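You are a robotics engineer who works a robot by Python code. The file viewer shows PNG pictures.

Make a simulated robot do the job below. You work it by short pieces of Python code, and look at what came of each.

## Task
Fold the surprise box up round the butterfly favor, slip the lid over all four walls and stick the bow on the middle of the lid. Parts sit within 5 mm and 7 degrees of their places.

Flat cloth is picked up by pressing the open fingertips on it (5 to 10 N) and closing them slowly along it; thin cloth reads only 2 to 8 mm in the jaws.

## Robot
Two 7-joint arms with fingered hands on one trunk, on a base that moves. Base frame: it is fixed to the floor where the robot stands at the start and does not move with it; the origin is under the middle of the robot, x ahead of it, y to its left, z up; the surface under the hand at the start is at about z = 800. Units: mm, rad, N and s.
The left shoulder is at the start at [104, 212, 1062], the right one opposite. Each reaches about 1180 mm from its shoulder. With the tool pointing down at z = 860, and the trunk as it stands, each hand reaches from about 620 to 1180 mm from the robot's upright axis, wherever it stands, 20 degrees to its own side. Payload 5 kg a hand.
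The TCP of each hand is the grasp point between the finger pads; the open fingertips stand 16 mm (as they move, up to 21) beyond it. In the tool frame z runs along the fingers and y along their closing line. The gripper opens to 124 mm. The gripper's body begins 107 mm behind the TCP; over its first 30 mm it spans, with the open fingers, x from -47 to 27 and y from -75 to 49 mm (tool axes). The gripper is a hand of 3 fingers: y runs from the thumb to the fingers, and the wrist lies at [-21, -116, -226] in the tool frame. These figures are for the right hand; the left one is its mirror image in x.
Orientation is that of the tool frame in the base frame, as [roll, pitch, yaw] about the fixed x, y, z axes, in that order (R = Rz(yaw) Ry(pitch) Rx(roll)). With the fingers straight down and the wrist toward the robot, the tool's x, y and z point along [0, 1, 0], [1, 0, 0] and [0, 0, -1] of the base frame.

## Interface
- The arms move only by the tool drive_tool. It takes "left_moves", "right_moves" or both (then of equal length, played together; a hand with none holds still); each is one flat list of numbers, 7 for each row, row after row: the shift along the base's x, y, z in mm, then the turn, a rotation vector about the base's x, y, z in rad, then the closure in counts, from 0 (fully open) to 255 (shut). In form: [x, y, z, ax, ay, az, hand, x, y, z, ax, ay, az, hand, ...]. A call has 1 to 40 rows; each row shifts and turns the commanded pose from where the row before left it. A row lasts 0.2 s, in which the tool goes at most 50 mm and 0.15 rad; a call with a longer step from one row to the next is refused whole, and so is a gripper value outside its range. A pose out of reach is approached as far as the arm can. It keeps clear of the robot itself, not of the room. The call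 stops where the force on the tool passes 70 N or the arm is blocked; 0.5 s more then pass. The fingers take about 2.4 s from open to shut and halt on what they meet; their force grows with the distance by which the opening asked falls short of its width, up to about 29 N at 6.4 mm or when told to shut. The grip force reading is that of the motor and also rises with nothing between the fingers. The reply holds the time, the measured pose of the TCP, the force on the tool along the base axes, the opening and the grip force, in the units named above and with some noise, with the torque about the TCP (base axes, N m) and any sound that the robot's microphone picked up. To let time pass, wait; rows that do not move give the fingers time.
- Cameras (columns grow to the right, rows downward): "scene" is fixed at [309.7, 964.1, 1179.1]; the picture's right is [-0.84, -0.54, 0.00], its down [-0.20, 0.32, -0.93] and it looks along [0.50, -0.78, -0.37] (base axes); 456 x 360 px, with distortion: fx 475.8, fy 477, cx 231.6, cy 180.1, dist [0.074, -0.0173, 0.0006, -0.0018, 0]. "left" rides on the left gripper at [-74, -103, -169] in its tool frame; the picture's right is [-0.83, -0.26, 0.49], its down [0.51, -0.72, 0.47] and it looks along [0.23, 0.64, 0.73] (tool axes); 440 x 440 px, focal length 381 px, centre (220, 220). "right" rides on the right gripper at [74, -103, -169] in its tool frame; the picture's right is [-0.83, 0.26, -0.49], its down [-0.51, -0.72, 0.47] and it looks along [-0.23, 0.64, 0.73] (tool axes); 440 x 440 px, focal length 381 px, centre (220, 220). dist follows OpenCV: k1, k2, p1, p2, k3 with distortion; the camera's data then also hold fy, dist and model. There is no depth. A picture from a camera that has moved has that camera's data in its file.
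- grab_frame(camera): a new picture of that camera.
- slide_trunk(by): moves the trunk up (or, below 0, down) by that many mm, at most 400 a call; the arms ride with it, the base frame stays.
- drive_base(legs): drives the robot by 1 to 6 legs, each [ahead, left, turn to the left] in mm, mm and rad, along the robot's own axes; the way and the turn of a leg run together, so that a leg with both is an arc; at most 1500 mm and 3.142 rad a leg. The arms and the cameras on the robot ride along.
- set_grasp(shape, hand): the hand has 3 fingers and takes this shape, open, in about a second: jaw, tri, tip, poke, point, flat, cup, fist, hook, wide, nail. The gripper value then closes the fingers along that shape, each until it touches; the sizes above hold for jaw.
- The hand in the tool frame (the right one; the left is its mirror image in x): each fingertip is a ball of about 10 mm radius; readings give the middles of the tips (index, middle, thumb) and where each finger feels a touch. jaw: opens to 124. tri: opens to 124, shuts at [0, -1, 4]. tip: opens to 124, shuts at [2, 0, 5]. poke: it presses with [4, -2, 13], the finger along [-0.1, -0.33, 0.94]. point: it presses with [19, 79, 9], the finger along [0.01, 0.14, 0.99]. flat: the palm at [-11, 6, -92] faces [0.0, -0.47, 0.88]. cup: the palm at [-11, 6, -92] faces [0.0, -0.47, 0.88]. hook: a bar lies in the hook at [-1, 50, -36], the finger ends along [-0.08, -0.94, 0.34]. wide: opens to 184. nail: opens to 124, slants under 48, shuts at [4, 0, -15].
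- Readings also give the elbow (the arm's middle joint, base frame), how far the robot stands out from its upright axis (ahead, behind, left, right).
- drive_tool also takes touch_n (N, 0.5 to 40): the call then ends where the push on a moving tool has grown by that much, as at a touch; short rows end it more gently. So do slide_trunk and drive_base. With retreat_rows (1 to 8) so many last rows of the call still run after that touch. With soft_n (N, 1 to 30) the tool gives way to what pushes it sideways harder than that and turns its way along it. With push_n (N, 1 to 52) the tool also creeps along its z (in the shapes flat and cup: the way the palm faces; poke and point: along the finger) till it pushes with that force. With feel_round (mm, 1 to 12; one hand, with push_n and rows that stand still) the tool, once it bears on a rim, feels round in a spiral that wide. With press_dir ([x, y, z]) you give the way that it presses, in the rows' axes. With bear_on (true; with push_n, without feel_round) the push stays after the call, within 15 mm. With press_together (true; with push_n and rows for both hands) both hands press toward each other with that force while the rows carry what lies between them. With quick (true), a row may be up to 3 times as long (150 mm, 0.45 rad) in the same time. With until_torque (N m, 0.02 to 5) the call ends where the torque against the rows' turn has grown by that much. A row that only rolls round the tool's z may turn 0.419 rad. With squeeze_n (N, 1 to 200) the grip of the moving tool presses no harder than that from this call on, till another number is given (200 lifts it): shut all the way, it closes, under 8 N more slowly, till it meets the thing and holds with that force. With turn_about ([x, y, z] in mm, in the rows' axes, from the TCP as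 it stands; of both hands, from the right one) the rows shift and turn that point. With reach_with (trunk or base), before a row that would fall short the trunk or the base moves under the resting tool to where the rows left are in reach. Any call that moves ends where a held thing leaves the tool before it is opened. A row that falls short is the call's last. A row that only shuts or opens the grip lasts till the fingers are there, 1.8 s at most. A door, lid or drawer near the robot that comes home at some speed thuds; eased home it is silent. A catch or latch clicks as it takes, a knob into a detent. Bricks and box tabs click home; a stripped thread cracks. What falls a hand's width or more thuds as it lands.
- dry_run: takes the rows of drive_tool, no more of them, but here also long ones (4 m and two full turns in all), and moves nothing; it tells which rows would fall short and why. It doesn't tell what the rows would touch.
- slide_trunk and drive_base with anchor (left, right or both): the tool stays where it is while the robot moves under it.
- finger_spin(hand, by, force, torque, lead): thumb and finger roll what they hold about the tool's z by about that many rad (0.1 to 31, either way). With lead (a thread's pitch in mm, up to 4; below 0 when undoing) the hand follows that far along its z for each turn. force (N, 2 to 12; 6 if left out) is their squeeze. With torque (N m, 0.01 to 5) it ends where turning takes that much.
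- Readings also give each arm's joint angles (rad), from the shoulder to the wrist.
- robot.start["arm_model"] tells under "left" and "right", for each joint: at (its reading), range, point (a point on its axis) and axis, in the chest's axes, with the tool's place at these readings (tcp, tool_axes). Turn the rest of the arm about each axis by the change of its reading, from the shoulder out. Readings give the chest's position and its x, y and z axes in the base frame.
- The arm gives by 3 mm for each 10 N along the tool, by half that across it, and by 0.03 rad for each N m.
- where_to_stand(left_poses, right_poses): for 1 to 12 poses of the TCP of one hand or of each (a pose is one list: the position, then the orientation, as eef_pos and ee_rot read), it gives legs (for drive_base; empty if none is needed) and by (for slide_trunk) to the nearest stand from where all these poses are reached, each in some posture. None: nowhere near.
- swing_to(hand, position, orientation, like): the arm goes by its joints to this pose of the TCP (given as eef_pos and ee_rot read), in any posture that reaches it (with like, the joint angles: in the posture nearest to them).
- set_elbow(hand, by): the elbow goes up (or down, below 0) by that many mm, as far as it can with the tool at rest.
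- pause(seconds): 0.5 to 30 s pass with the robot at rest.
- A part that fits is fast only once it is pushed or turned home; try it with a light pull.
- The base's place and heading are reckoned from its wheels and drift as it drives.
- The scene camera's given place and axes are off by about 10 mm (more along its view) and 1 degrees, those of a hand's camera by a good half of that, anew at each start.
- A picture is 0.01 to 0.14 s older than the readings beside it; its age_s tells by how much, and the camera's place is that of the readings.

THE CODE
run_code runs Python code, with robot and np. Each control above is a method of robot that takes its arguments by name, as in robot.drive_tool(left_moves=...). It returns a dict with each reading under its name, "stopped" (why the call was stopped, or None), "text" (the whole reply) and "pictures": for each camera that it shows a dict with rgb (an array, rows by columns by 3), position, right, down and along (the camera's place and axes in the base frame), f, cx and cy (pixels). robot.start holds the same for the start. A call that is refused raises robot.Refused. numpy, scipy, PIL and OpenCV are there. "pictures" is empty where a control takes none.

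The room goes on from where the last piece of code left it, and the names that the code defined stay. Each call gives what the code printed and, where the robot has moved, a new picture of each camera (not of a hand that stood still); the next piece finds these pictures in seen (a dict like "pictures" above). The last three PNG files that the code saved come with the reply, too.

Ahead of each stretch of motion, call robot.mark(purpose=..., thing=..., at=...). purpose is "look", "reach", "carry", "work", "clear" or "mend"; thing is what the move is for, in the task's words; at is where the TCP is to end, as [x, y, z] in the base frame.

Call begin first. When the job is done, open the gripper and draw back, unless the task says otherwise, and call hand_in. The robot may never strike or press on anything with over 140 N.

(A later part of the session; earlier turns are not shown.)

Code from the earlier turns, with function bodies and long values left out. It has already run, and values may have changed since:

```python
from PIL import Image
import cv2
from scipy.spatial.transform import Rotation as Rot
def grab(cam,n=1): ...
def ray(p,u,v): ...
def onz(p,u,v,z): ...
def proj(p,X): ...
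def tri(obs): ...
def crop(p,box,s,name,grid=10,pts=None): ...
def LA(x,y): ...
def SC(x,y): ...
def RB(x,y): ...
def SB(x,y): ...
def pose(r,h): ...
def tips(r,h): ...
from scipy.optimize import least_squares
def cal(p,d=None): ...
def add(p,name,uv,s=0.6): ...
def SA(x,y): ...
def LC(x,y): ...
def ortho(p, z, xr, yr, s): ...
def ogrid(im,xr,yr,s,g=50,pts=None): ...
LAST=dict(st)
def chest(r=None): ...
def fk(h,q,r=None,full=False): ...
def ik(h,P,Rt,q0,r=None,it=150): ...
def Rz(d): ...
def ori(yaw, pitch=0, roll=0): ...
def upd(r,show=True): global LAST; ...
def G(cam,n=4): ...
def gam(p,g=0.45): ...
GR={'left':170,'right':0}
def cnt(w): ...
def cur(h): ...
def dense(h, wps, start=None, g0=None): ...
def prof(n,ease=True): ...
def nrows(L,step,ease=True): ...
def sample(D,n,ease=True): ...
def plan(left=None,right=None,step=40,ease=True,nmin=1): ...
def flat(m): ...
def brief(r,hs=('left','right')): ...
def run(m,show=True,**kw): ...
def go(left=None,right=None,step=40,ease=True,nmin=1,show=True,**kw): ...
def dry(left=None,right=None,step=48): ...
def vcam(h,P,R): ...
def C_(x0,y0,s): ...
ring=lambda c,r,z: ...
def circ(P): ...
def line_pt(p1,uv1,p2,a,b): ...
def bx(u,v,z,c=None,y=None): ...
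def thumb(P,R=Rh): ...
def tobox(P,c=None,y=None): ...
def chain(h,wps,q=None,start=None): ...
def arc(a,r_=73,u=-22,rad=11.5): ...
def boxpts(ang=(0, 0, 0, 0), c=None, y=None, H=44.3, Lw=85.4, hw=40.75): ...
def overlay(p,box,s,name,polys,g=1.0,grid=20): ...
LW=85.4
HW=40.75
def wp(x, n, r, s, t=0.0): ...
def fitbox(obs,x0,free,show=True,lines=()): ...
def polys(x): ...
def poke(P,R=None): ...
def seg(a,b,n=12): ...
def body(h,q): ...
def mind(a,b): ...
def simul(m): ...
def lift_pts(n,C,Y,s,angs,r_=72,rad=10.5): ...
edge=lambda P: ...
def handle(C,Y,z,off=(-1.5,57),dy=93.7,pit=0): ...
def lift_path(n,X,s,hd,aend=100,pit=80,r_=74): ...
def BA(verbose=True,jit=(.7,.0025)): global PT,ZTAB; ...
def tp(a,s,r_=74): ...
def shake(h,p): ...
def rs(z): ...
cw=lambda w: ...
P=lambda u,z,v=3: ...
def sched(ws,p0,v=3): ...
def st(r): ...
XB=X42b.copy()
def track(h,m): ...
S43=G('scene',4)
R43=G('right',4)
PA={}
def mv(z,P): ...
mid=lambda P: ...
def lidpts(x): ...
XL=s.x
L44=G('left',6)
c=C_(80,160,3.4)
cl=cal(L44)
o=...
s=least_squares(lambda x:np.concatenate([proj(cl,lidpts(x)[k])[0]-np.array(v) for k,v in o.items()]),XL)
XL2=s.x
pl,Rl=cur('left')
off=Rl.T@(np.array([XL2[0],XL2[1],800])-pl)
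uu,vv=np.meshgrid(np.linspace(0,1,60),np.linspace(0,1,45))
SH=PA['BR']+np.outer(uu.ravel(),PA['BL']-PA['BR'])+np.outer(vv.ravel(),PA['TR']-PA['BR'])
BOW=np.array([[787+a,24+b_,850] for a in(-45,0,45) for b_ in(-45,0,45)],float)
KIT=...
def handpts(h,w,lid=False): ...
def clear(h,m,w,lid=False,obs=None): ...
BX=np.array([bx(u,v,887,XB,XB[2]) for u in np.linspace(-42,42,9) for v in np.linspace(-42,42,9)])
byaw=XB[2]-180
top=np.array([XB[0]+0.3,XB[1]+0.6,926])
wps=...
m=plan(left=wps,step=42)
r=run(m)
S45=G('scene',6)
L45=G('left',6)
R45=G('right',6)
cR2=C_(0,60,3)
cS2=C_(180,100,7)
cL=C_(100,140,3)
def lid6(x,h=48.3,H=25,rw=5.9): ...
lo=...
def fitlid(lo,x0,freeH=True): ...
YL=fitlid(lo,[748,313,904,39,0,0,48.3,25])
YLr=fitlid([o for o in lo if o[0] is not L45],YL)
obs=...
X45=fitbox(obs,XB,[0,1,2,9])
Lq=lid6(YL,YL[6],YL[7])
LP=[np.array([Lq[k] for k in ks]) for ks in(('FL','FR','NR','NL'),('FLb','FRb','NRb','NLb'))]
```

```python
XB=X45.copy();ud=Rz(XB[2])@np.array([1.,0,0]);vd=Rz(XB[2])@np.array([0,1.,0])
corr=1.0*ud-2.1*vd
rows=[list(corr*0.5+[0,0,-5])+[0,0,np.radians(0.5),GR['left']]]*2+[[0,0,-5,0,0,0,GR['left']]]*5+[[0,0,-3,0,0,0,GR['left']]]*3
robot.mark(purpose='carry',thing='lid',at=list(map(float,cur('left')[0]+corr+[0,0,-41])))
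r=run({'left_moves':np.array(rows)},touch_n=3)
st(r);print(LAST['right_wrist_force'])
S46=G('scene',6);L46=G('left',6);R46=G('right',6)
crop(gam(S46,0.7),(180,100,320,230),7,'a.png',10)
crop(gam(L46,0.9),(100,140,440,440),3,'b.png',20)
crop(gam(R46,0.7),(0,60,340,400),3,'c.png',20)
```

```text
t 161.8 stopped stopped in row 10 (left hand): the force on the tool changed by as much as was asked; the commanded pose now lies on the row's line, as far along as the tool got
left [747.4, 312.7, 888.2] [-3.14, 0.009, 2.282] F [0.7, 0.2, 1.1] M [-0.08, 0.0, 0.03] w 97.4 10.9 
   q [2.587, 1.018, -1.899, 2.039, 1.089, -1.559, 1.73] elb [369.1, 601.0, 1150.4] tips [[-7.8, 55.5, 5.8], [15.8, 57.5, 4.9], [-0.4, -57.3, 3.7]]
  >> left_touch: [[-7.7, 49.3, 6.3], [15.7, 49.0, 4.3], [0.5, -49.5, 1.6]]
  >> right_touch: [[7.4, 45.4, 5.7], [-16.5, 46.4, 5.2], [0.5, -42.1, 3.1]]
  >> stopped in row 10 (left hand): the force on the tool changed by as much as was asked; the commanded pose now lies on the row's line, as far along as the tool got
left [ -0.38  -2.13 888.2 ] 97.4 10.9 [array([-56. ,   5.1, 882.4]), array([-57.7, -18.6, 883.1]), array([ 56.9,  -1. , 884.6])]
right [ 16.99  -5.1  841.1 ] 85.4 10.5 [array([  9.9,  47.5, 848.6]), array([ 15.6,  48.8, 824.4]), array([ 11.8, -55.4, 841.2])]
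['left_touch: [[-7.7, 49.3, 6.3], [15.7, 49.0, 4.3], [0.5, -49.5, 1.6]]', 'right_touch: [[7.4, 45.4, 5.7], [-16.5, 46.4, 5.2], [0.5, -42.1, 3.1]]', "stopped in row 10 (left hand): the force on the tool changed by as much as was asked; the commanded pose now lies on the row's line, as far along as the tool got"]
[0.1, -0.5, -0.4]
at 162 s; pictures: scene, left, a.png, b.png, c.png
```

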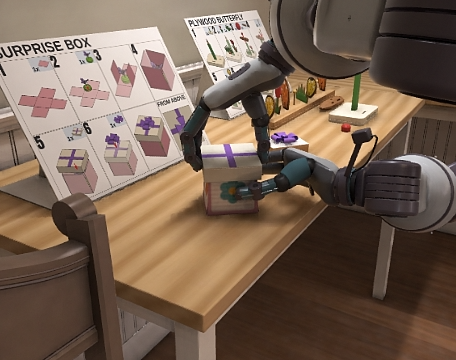

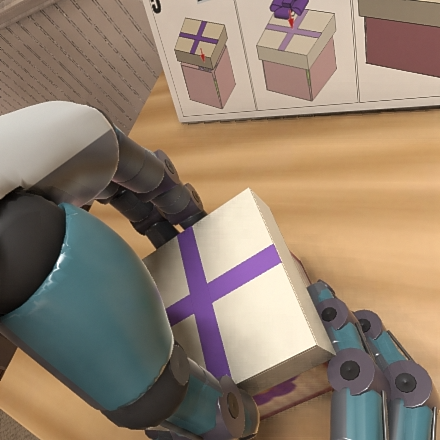

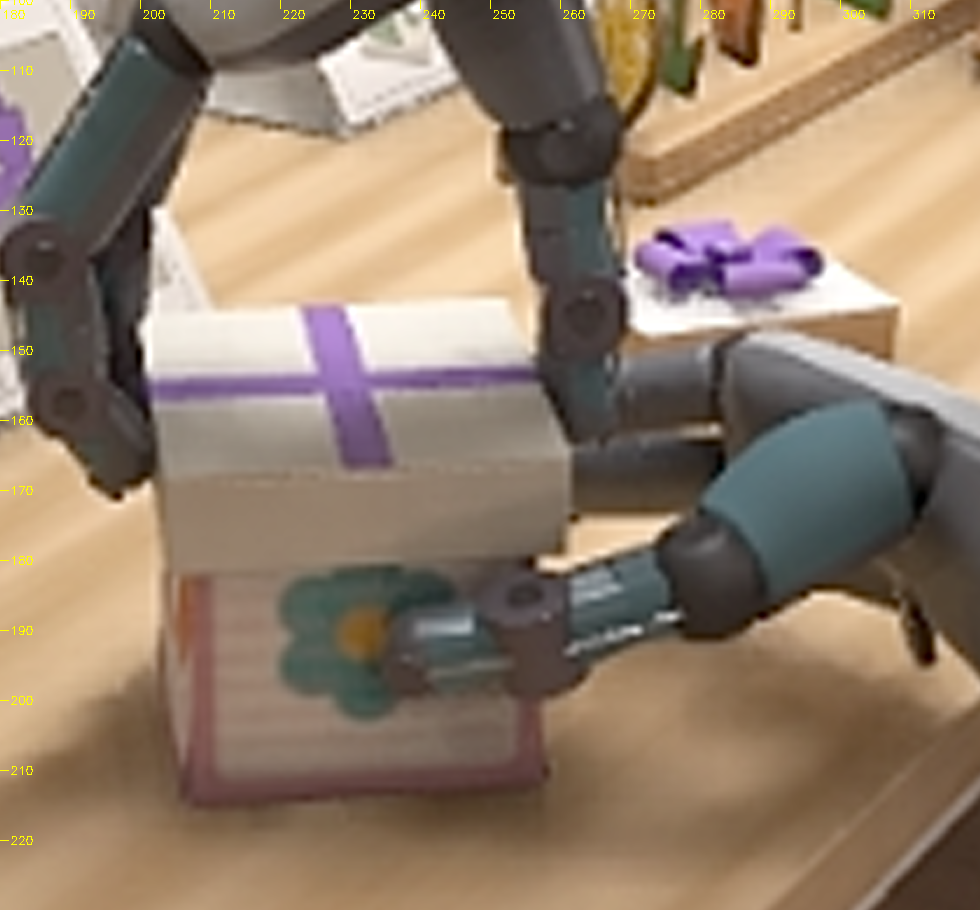

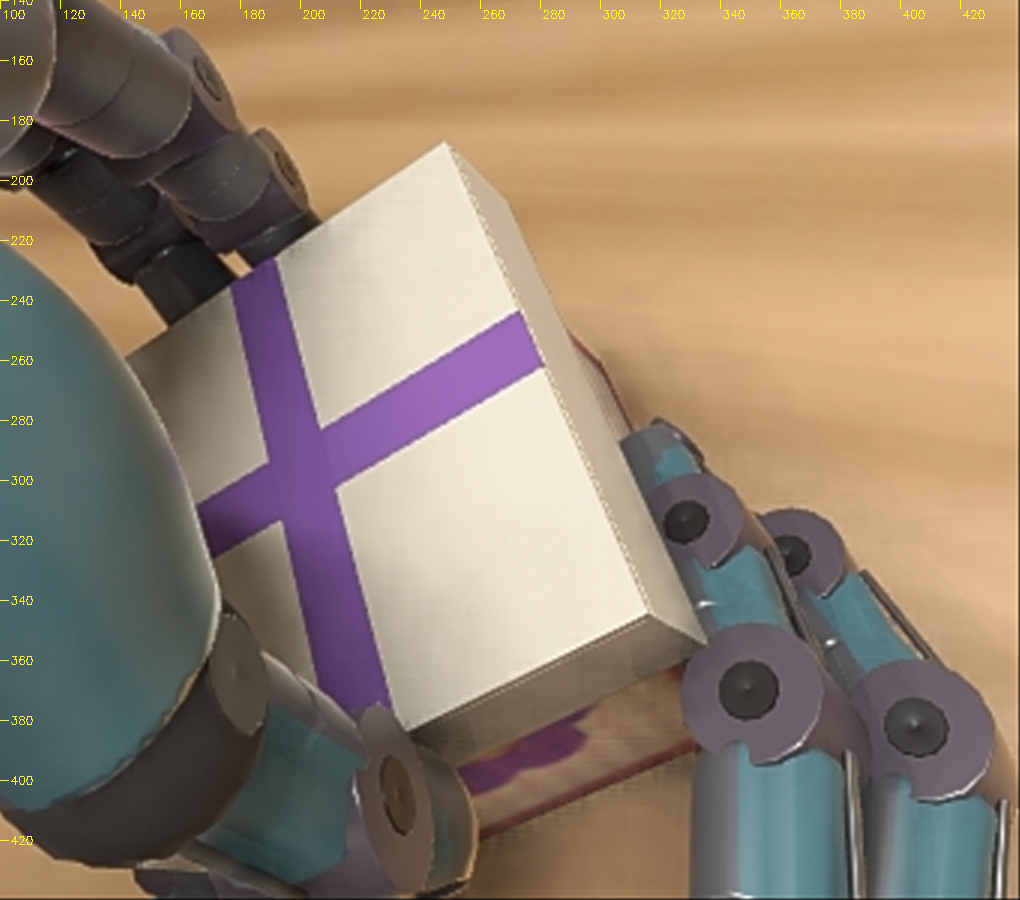

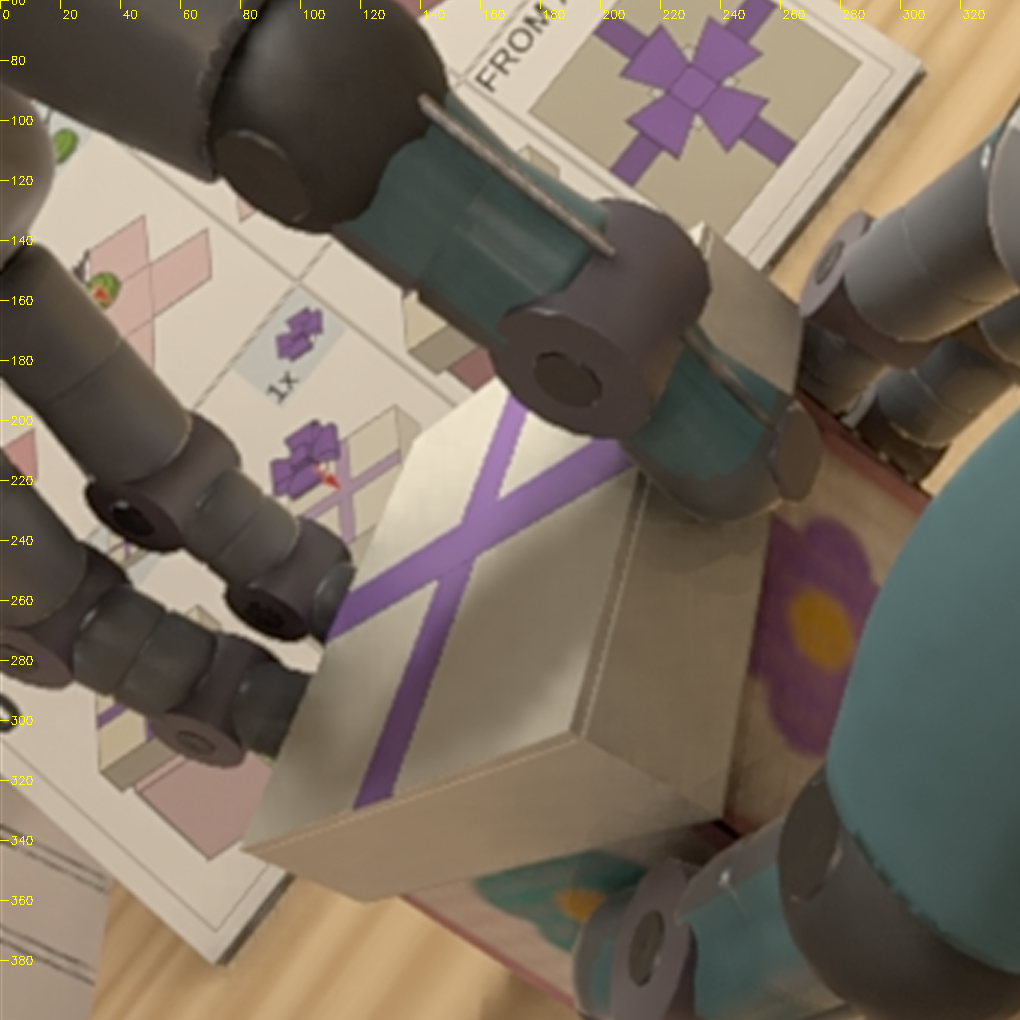

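```python
robot.mark(purpose='clear',thing='teal and blue walls of the surprise box',at=list(map(float,cur('right')[0])))
for sq in(4,2):
    r=run({'right_moves':np.array([[0]*6+[cw(72)]]*2)},squeeze_n=sq);print(LAST['left_wrist_force'],r['stopped'])
r=run({'right_moves':np.array([[0]*6+[cw(w)] for w in(92,100,112,126)])})
st(r);print(LAST['left_wrist_force'])
S47=G('scene',6);L47=G('left',6);R47=G('right',6)
crop(gam(S47,0.7),(180,100,320,230),7,'a.png',10)
crop(gam(L47,0.9),(100,140,440,440),3,'b.png',20)
crop(gam(R47,0.7),(0,100,340,440),3,'c.png',20)
```

```text
t 162.7 stopped None
right [732.3, 303.8, 840.9] [3.139, -1.36, 0.691] F [0.13, -0.46, -0.74] M [0.01, 0.04, -0.04] w 85.3 4.4 
   q [1.398, -0.024, -1.251, 1.801, -0.613, -1.553, 2.602] elb [435.6, -166.2, 718.7] tips [[9.4, 52.6, 4.5], [-16.0, 53.9, 5.4], [-0.3, -50.7, 4.0]]
  >> left_touch: [[-7.4, 49.3, 5.7], [15.4, 49.4, 4.8], [-0.2, -48.7, 2.0]]
  >> right_touch: [[8.4, 45.5, 4.9], [-16.4, 45.8, 4.8], [0.8, -42.8, 4.1]]
[0.4, 0.0, 1.0] None
t 163.7 stopped None
right [732.3, 303.8, 841.0] [3.139, -1.358, 0.691] F [0.09, -0.15, -0.93] M [0.11, -0.02, -0.04] w 86.2 2.3 
   q [1.398, -0.024, -1.251, 1.801, -0.614, -1.553, 2.602] elb [435.6, -166.2, 718.7] tips [[6.9, 54.3, 5.5], [-16.0, 53.9, 5.4], [0.2, -52.7, 2.7]]
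  >> left_touch: [[-7.8, 49.1, 6.3], [16.4, 49.7, 5.3], [0.0, -48.7, 2.6]]
  >> right_touch: [[20.5, 53.4, -35.5], [-15.5, 46.7, 5.1], [0.6, -43.2, 3.8]]
[0.4, 0.4, 1.6] None
t 166.2 stopped None
right [732.3, 303.9, 841.1] [3.131, -1.358, 0.699] F [-0.17, -0.57, -0.49] M [-0.01, -0.02, 0.0] w 126.6 0.0 
   q [1.4, -0.024, -1.251, 1.801, -0.613, -1.553, 2.601] elb [435.6, -166.2, 718.7] tips [[9.2, 73.8, 3.0], [-16.2, 71.2, 3.4], [0.2, -73.0, 2.0]]
  >> left_touch: [[-8.1, 48.9, 5.9], [16.1, 48.6, 4.5], [0.3, -48.7, 2.0]]
left [ -0.31  -2.05 888.  ] 97.4 10.9 [array([-55.9,   5.3, 882.5]), array([-57.7, -18.3, 883.2]), array([ 57. ,  -1.2, 884.1])]
right [ 16.85  -5.11 841.1 ] 126.6 0.0 [array([ 12.7,  68.7, 849.6]), array([ 17.7,  66.1, 824.7]), array([ 14.1, -78.1, 840.7])]
['left_touch: [[-8.1, 48.9, 5.9], [16.1, 48.6, 4.5], [0.3, -48.7, 2.0]]']
[0.2, -0.1, -0.7]
at 166 s; pictures: scene, right, a.png, b.png, c.png
```

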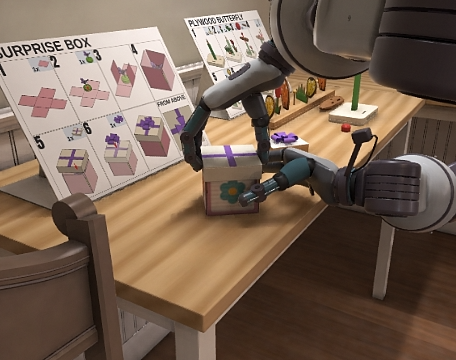

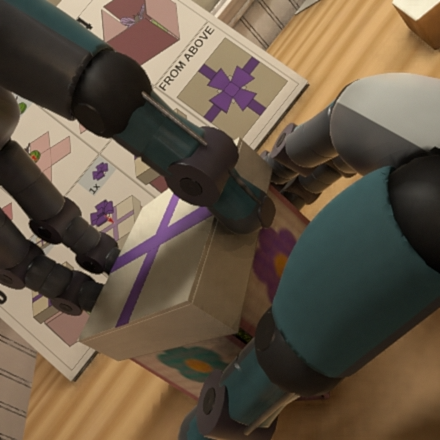

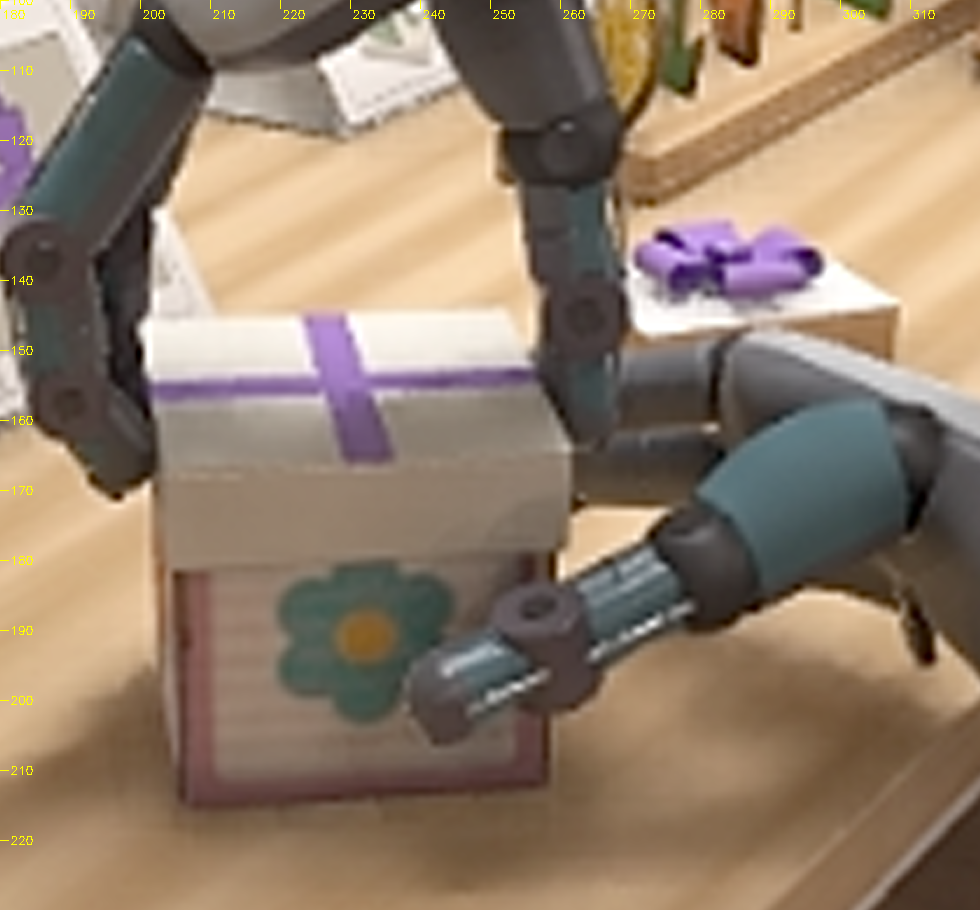

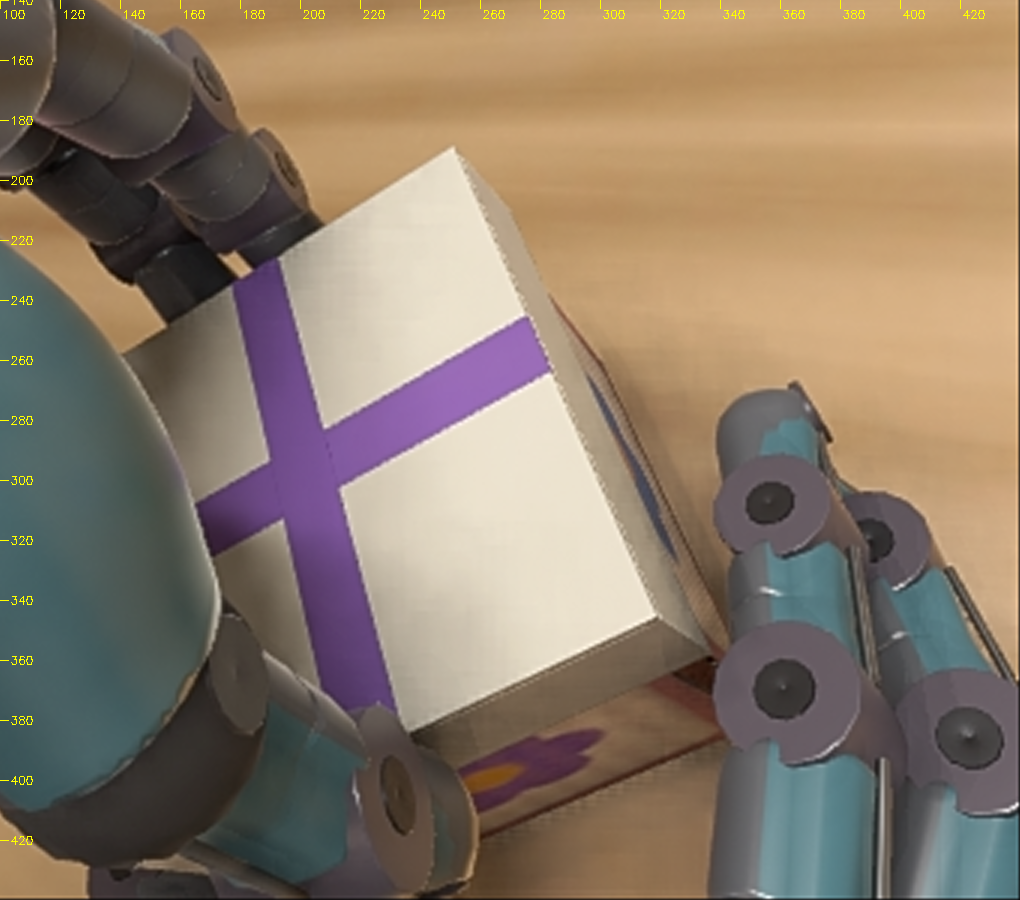

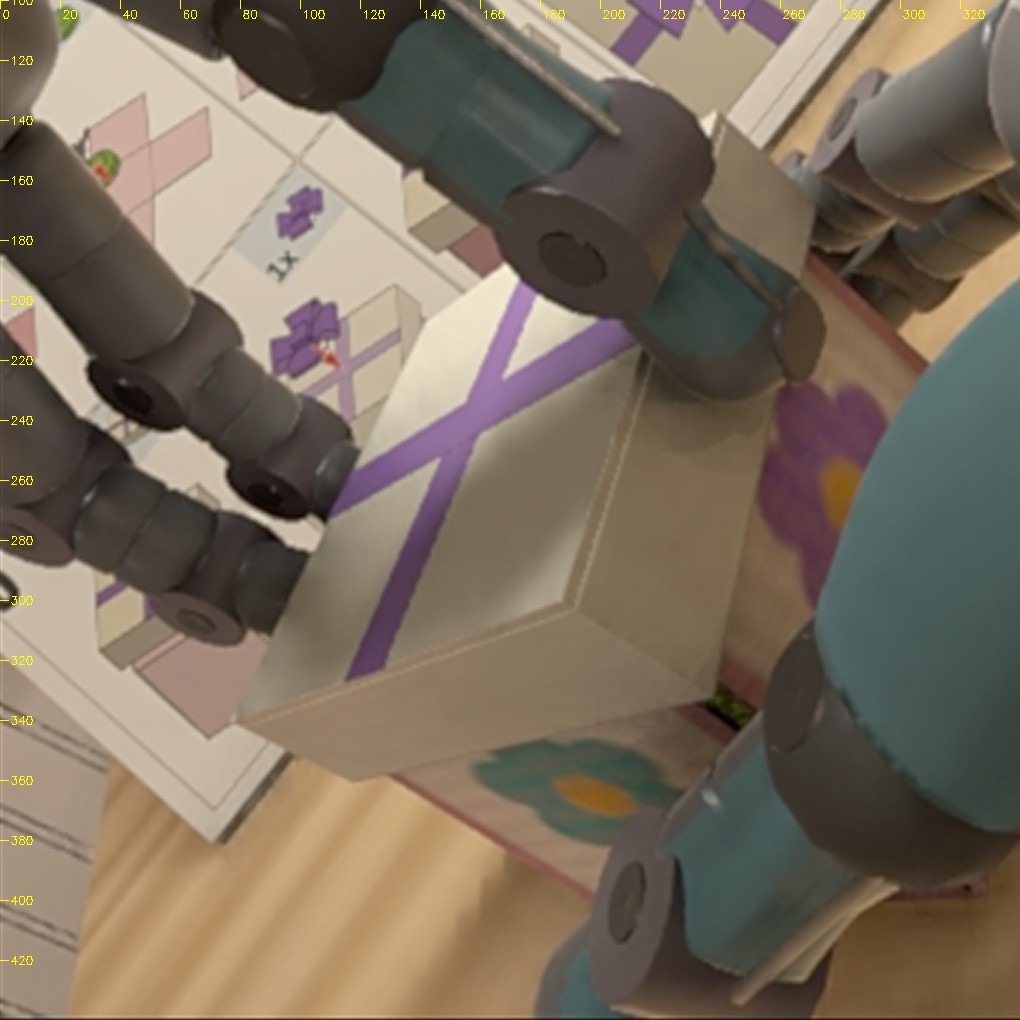

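```python
robot.mark(purpose='work',thing='lid',at=list(map(float,cur('left')[0]+[0,0,-4])))
r=run({'left_moves':np.array([[0]*6+[GR['left']]]*5)},push_n=8)
print(r['text'])
S48=G('scene',6);L48=G('left',6);R48=G('right',6)
crop(gam(S48,0.7),(180,100,320,230),7,'a.png',10)
crop(gam(L48,0.9),(100,140,440,440),3,'b.png',20)
crop(gam(R48,0.7),(0,100,340,440),3,'c.png',20)
```

```text
t 167.8 stopped None
left [747.6, 313.6, 882.0] [3.136, 0.007, 2.281] F [-0.48, 1.48, 4.84] M [0.08, 0.02, -0.02] w 92.6 10.7 
   q [2.576, 1.019, -1.901, 2.04, 1.077, -1.555, 1.733] elb [369.3, 600.8, 1148.0] tips [[-7.8, 55.0, 4.9], [15.4, 56.5, 5.2], [0.7, -56.8, 3.2]]
  >> left_touch: [[-7.7, 47.9, 4.8], [15.3, 48.7, 4.6], [1.5, -49.1, 3.6]]
  >> right_touch: [[12.9, 49.8, -32.9], -, -]
time_s: 167.8
left_eef_pos: [747.6, 313.6, 882.0]
left_ee_rot: [3.136, 0.007, 2.281]
left_wrist_force: [0.1, 1.4, 6.3]
left_mean force: [-0.48, 1.48, 4.84]
left_moment: [0.08, 0.02, -0.02]
left_gripper_width: 92.6
left_gripper_force: 10.7
left_shape: wide
left_fingertips: [[-7.8, 55.0, 4.9], [15.4, 56.5, 5.2], [0.7, -56.8, 3.2]]
left_touch: [[-7.7, 47.9, 4.8], [15.3, 48.7, 4.6], [1.5, -49.1, 3.6]]
left_joint angles: [2.576, 1.019, -1.901, 2.04, 1.077, -1.555, 1.733]
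left_elbow: [369.3, 600.8, 1148.0]
right_eef_pos: [733.5, 301.8, 841.6]
right_ee_rot: [-3.135, -1.36, 0.683]
right_wrist_force: [0.2, -2.6, -1.5]
right_mean force: [0.39, -2.22, -0.91]
right_moment: [0.14, 0.02, -0.01]
right_gripper_width: 125.8
right_gripper_force: 0.0
right_shape: wide
right_fingertips: [[7.5, 72.9, 3.2], [-16.2, 71.2, 3.4], [0.2, -73.0, 2.0]]
right_touch: [[12.9, 49.8, -32.9], -, -]
right_joint angles: [1.398, -0.023, -1.25, 1.803, -0.613, -1.552, 2.604]
right_elbow: [435.9, -167.1, 720.5]
left joints allow a turn about the tool's z of: [4.363, -1.571]
trunk travel left (down, up): [-250.0, 313.0]
robot x, y, heading: [-4.3, 3.3, 0.001]
stands out: [818.0, 300.0, 688.0, 283.0]
chest position: [87.2, -0.8, 1073.6]
chest axes: [[0.7949, 0.0002, -0.6068], [0.0, 1.0, 0.0003], [0.6068, -0.0002, 0.7949]]
at 168 s; pictures: scene, left, a.png, b.png, c.png
```

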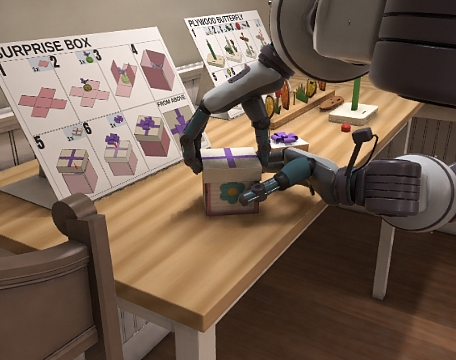

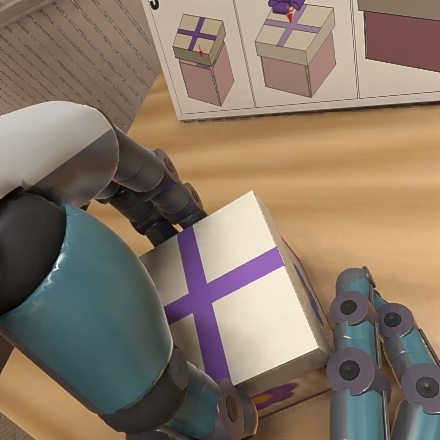

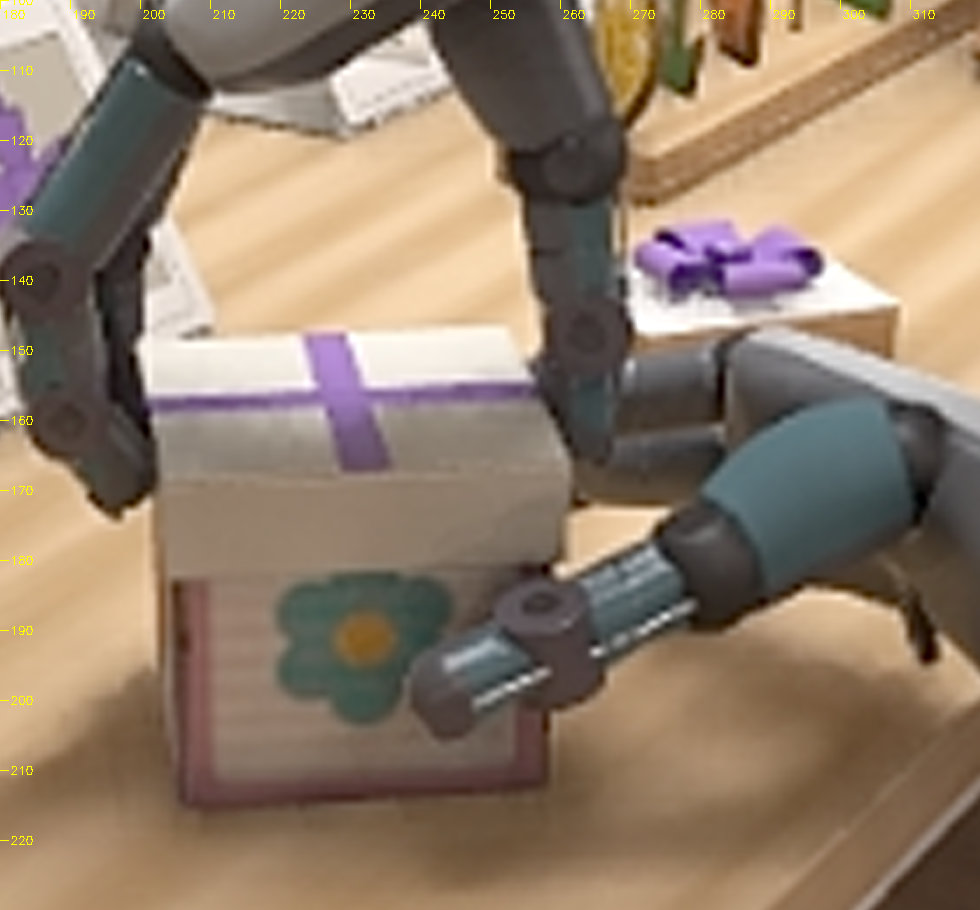

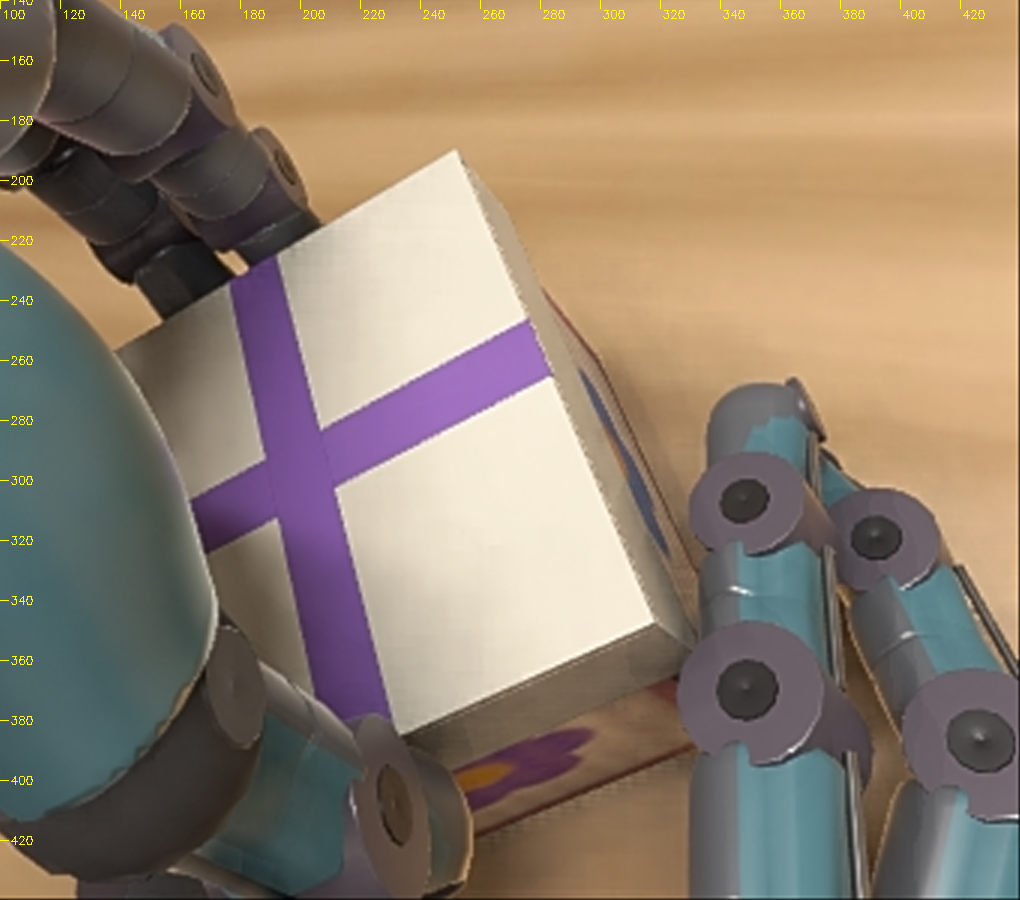

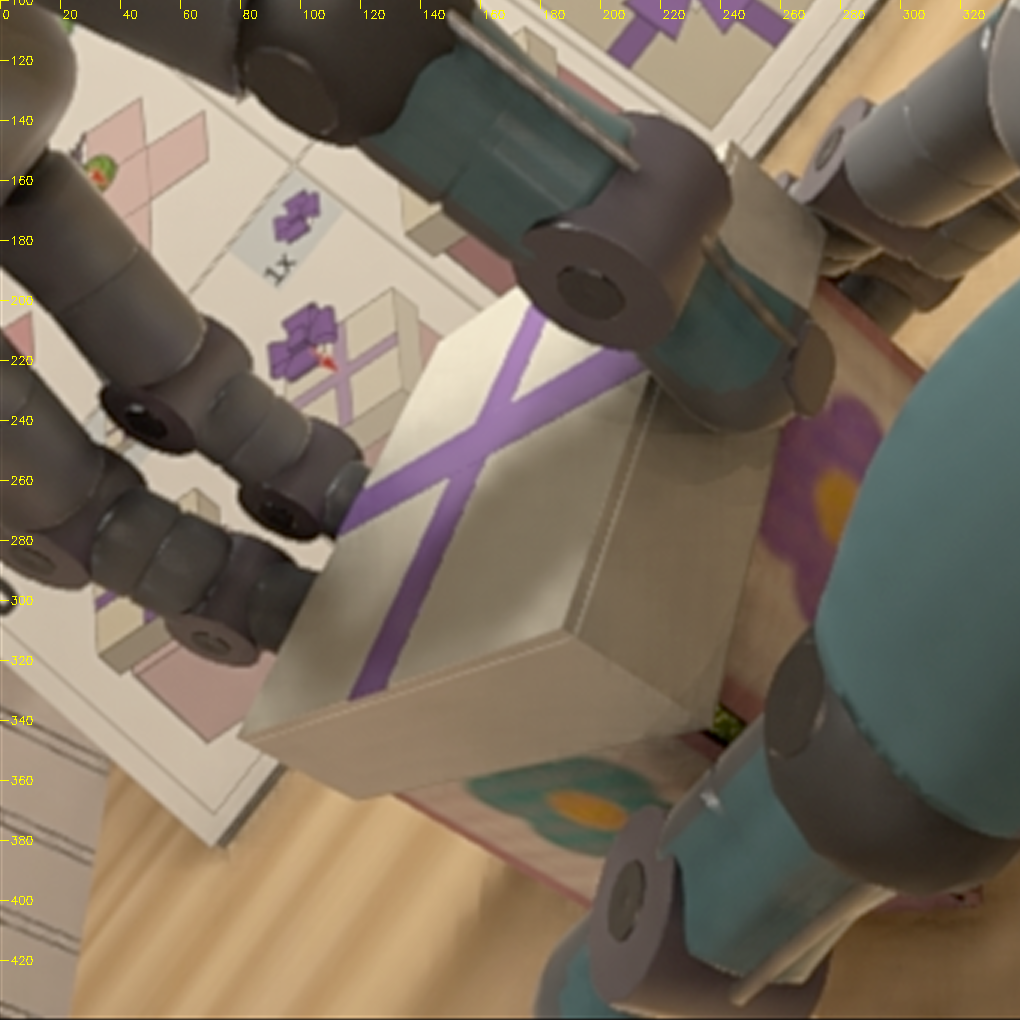

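```python
bw=np.array([787.6,24.3,838])
c=[]
for k,v in list(globals().items()):
    if isinstance(v,dict) and 'rgb' in v and 'cam' in v and v['cam']!='scene':
        q=cal(v);d=(bw-q['position'])@q['along']
        if d>0:
            uv=proj(q,bw)[0]
            if 20<uv[0]<420 and 20<uv[1]<420: c.append((round(d),k,uv.round()))
c.sort(key=lambda t:t[0]);print(c)
ims=[]
for d,k,uv in c[:8]:
    p=globals()[k];h=max(20,int(60*381/d));crop(gam(p,0.8),(uv[0]-h,uv[1]-h,uv[0]+h,uv[1]+h),150/h,'t.png',0);im=cv2.resize(np.array(Image.open('t.png')),(300,300));cv2.putText(im,k,(5,20),0,0.7,(255,255,0),2);ims.append(im)
while len(ims)<8: ims.append(np.zeros((300,300,3),np.uint8))
Image.fromarray(np.vstack([np.hstack(ims[:4]),np.hstack(ims[4:])])).save('a.png')
crop(gam(S43,0.8),(255,122,315,162),16,'b.png',10)
crop(gam(R43,0.8),(170,30,300,150),7,'c.png',10)
```

```text
[(388, 'R30', array([303., 103.])), (389, 'R31', array([303., 103.])), (389, 'R33', array([299., 100.])), (389, 'R34', array([299., 100.])), (389, 'R35', array([299., 100.])), (389, 'R36', array([299., 100.])), (389, 'R37', array([299., 100.])), (506, 'R26', array([388., 401.]))]
at 168 s; pictures: a.png, b.png, c.png
```

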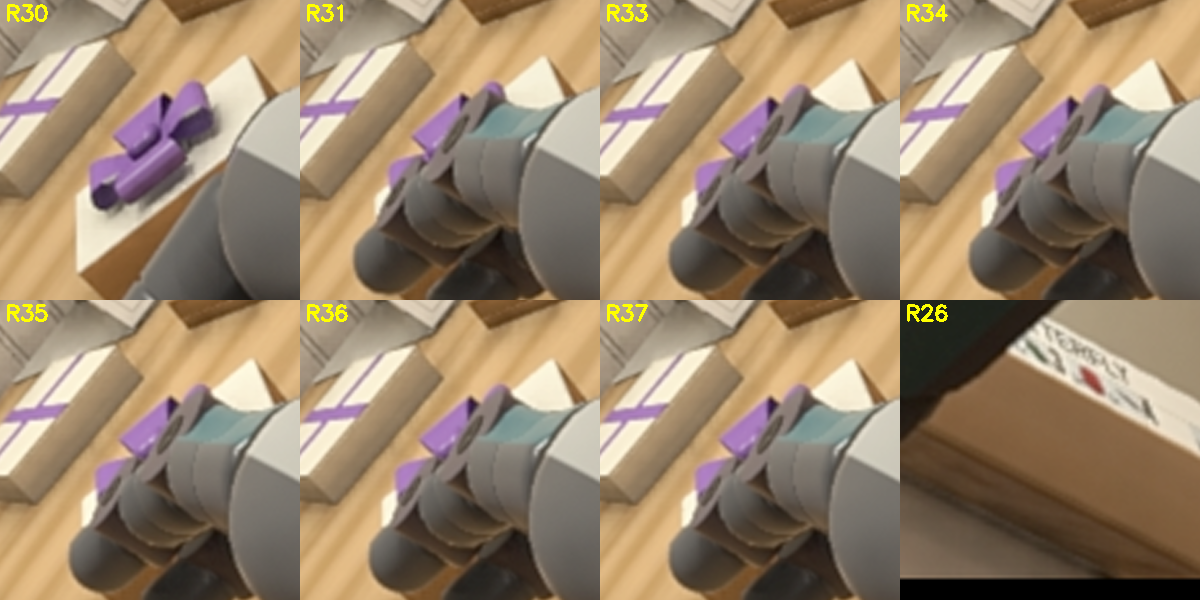

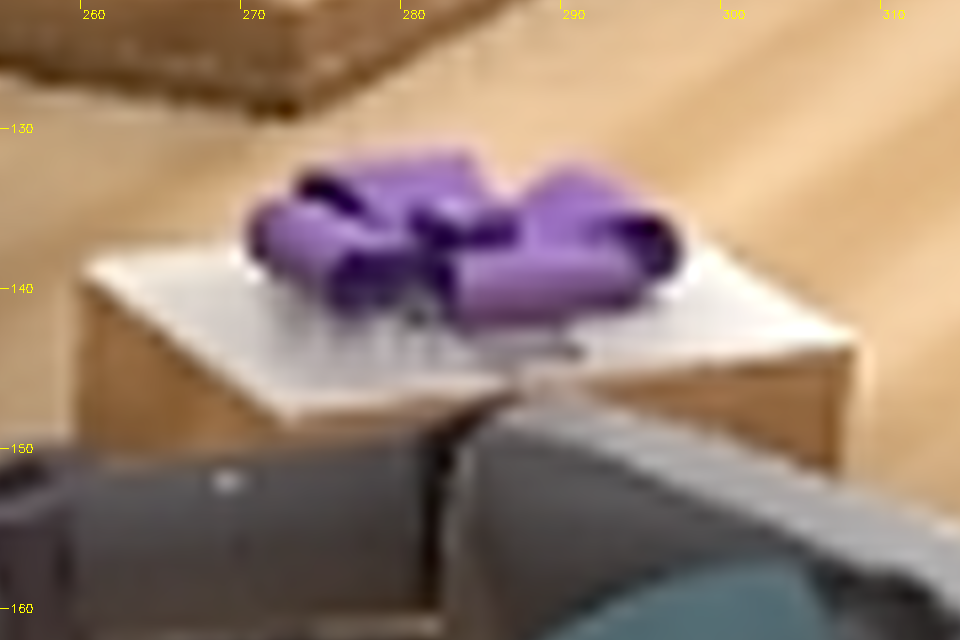

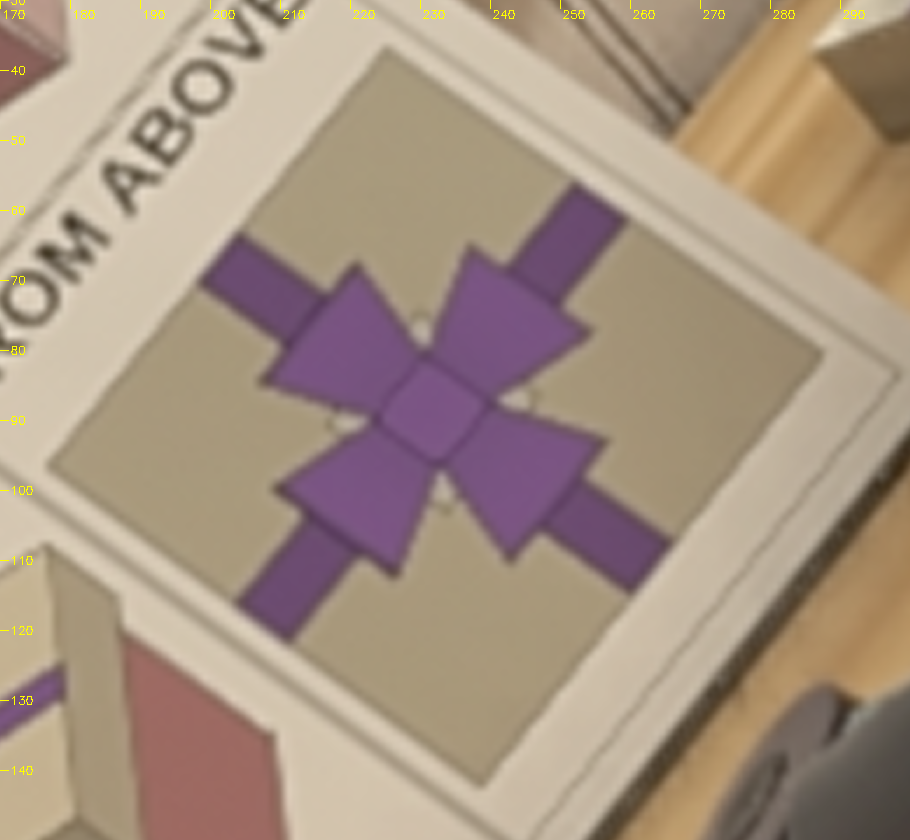

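```python
pr,Rr0=cur('right');pl,Rl=cur('left')
park=pr+225*ud+22*vd+[0,0,35]
mr=plan(right=[(pr+50*ud+2*vd+[0,0,4],None,None),(park,None,None)],step=36)['right_moves']
preb=np.array([786,22,898.])
ml=plan(left=[(pl+[0,0,24],None,cw(116)),(pl+[4,-25,48],None,cw(112)),([772,160,932],ori(48),cw(98)),(preb,ori(54),cw(84))],step=42)['left_moves']
g0=GR['left']
ml=np.r_[[[0]*6+[g0]]*3,[[0]*6+[cw(106)]],[[0]*6+[cw(116)]],ml];ml[5:8,6]=cw(116)
n=len(ml);mr=np.r_[mr,[[0]*6+[mr[-1,6]]]*(n-len(mr))]
m={'left_moves':ml,'right_moves':mr};print(ml.round(1),mr[:,:3].round(1),park)
simul(m);print(robot.dry_run(**flat(m))['text'])
LIDT=np.array([bx(u,v,z,XB,XB[2]) for u in np.linspace(-48.5,48.5,11) for v in np.linspace(-48.5,48.5,11) for z in(864,888.5)])
clear('left',m,116,False,{'sheet':SH,'bow':BOW,'kit':KIT,'lid':LIDT})
m2={'left_moves':np.r_[ml,[[0,0,-28,0,0,0,100]]*2],'right_moves':np.r_[mr,mr[-2:]]};simul(m2);print(robot.dry_run(**flat(m2))['text'])
```

```text
[[  0.    0.    0.    0.    0.    0.  151. ]
 [  0.    0.    0.    0.    0.    0.  151. ]
 [  0.    0.    0.    0.    0.    0.  151. ]
 [  0.    0.    0.    0.    0.    0.  108.1]
 [  0.    0.    0.    0.    0.    0.   94.2]
 [  0.    0.    9.5   0.    0.    0.   94.2]
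 [  1.   -6.   26.9   0.    0.    0.   94.2]
 [  5.5 -33.9  12.2   0.    0.    0.   94.2]
 [  6.4 -37.5   0.9   0.    0.    0.  108. ]
 [  6.1 -37.6   0.4   0.    0.    0.  114. ]
 [  5.4 -37.7   0.1   0.    0.    0.  119. ]
 [  4.5 -37.6  -3.1   0.    0.    0.  124. ]
 [  4.  -36.9  -8.4   0.    0.    0.  129. ]
 [  3.4 -36.  -11.8   0.    0.    0.  135. ]
 [  1.7 -21.3  -8.    0.    0.    0.  138. ]
 [  0.5  -7.1  -2.7   0.    0.    0.  139. ]] [[ -6.3  -5.6   0.5]
 [-18.7 -16.9   1.9]
 [-24.2 -23.2   3.4]
 [-23.7 -23.6   4.4]
 [-23.3 -23.8   5.3]
 [-22.7 -24.2   6.2]
 [-22.  -24.5   7.1]
 [-12.9 -14.9   4.7]
 [ -4.2  -5.    1.6]
 [  0.    0.    0. ]
 [  0.    0.    0. ]
 [  0.    0.    0. ]
 [  0.    0.    0. ]
 [  0.    0.    0. ]
 [  0.    0.    0. ]
 [  0.    0.    0. ]] [575.45 140.16 876.6 ]
rows 16 chair [242, 242, 242, 242, 242, 245, 255, 262, 263, 263, 268, 278, 290, 305, 316, 320]
arms [75, 85, 102, 122, 145, 173, 206, 214, 208, 200, 195, 193, 188, 177, 169, 167]
table L 135 R [21, 29, 33, 38, 48, 63, 82, 95, 99, 99, 99, 99, 99, 99, 99, 99]
every row is in reach
left fingertips at the last pose, as now bent (base frame): [[824.0, 61.0, 890.0], [806.0, 76.0, 890.0], [751.0, -24.0, 893.0]]
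right fingertips at the last pose, as now bent (base frame): [[625.0, 87.0, 884.0], [622.0, 85.0, 861.0], [531.0, 198.0, 877.0]]
sheet [152, 152, 152, 152, 152, 153, 160, 168, 165, 161, 158, 153, 147, 140, 135, 134]
bow [196, 196, 196, 196, 196, 197, 198, 170, 135, 103, 79, 65, 56, 46, 36, 32]
kit [354, 354, 354, 354, 354, 356, 361, 344, 314, 285, 260, 236, 209, 180, 165, 160]
lid [10, 10, 10, 10, 10, 8, 10, 21, 27, 28, 42, 65, 90, 113, 134, 146]
rows 18 chair [242, 242, 242, 242, 242, 245, 255, 262, 263, 263, 268, 278, 290, 305, 316, 320, 312, 305]
arms [75, 85, 102, 122, 145, 173, 206, 214, 208, 200, 195, 193, 188, 177, 169, 167, 147, 127]
table L 95 R [21, 29, 33, 38, 48, 63, 82, 95, 99, 99, 99, 99, 99, 99, 99, 99, 99, 99]
every row is in reach
left fingertips at the last pose, as now bent (base frame): [[824.0, 61.0, 834.0], [806.0, 76.0, 834.0], [751.0, -24.0, 837.0]]
right fingertips at the last pose, as now bent (base frame): [[625.0, 87.0, 884.0], [622.0, 85.0, 861.0], [531.0, 198.0, 877.0]]
at 168 s; pictures: scene
```

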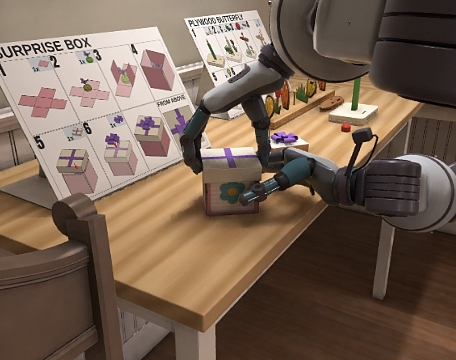

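```python
k=3
robot.mark(purpose='reach',thing='bow',at=[787.,24.,843.])
r=run(m)
st(r)
S49=G('scene',8);L49=G('left',8);R49=G('right',6)
crop(gam(S49,0.7),(180,100,320,230),7,'a.png',10)
crop(gam(L49,0.9),(140,200,380,440),4.2,'b.png',20)
crop(gam(R49,0.7),(0,0,440,440),2.3,'c.png',20)
```

```text
t 171.5 stopped None
left [784.7, 21.9, 894.5] [-3.135, -0.005, 2.509] F [-0.6, 0.7, 0.3] M [0.01, 0.01, 0.0] w 85.8 0.1 
   q [2.513, 0.372, -1.803, 1.714, 1.316, -1.812, 2.206] elb [547.0, 350.2, 1179.8] tips [[-7.3, 52.5, 5.2], [15.2, 52.1, 4.9], [0.5, -53.6, 4.5]]
right [576.3, 141.2, 877.2] [3.131, -1.358, 0.699] F [-0.4, 0.8, 0.0] M [-0.01, 0.03, 0.01] w 124.6 0.1 
   q [1.19, 0.213, -1.255, 2.393, -0.752, -1.759, 2.377] elb [355.8, -280.4, 655.5] tips [[9.0, 69.4, 4.4], [-16.2, 71.2, 3.4], [0.2, -73.0, 2.0]]
left [158.23 244.45 894.5 ] 85.8 0.1 [array([105.5, 239.1, 888.9]), array([111.2, 217.3, 889.3]), array([210.5, 256.6, 890.4])]
right [240.96  19.02 877.2 ] 124.6 0.1 [array([235.5,  88.5, 885.2]), array([241.8,  90.3, 860.8]), array([238.2, -54. , 876.8])]
[]
at 172 s; pictures: scene, right, left, a.png, b.png, c.png
```

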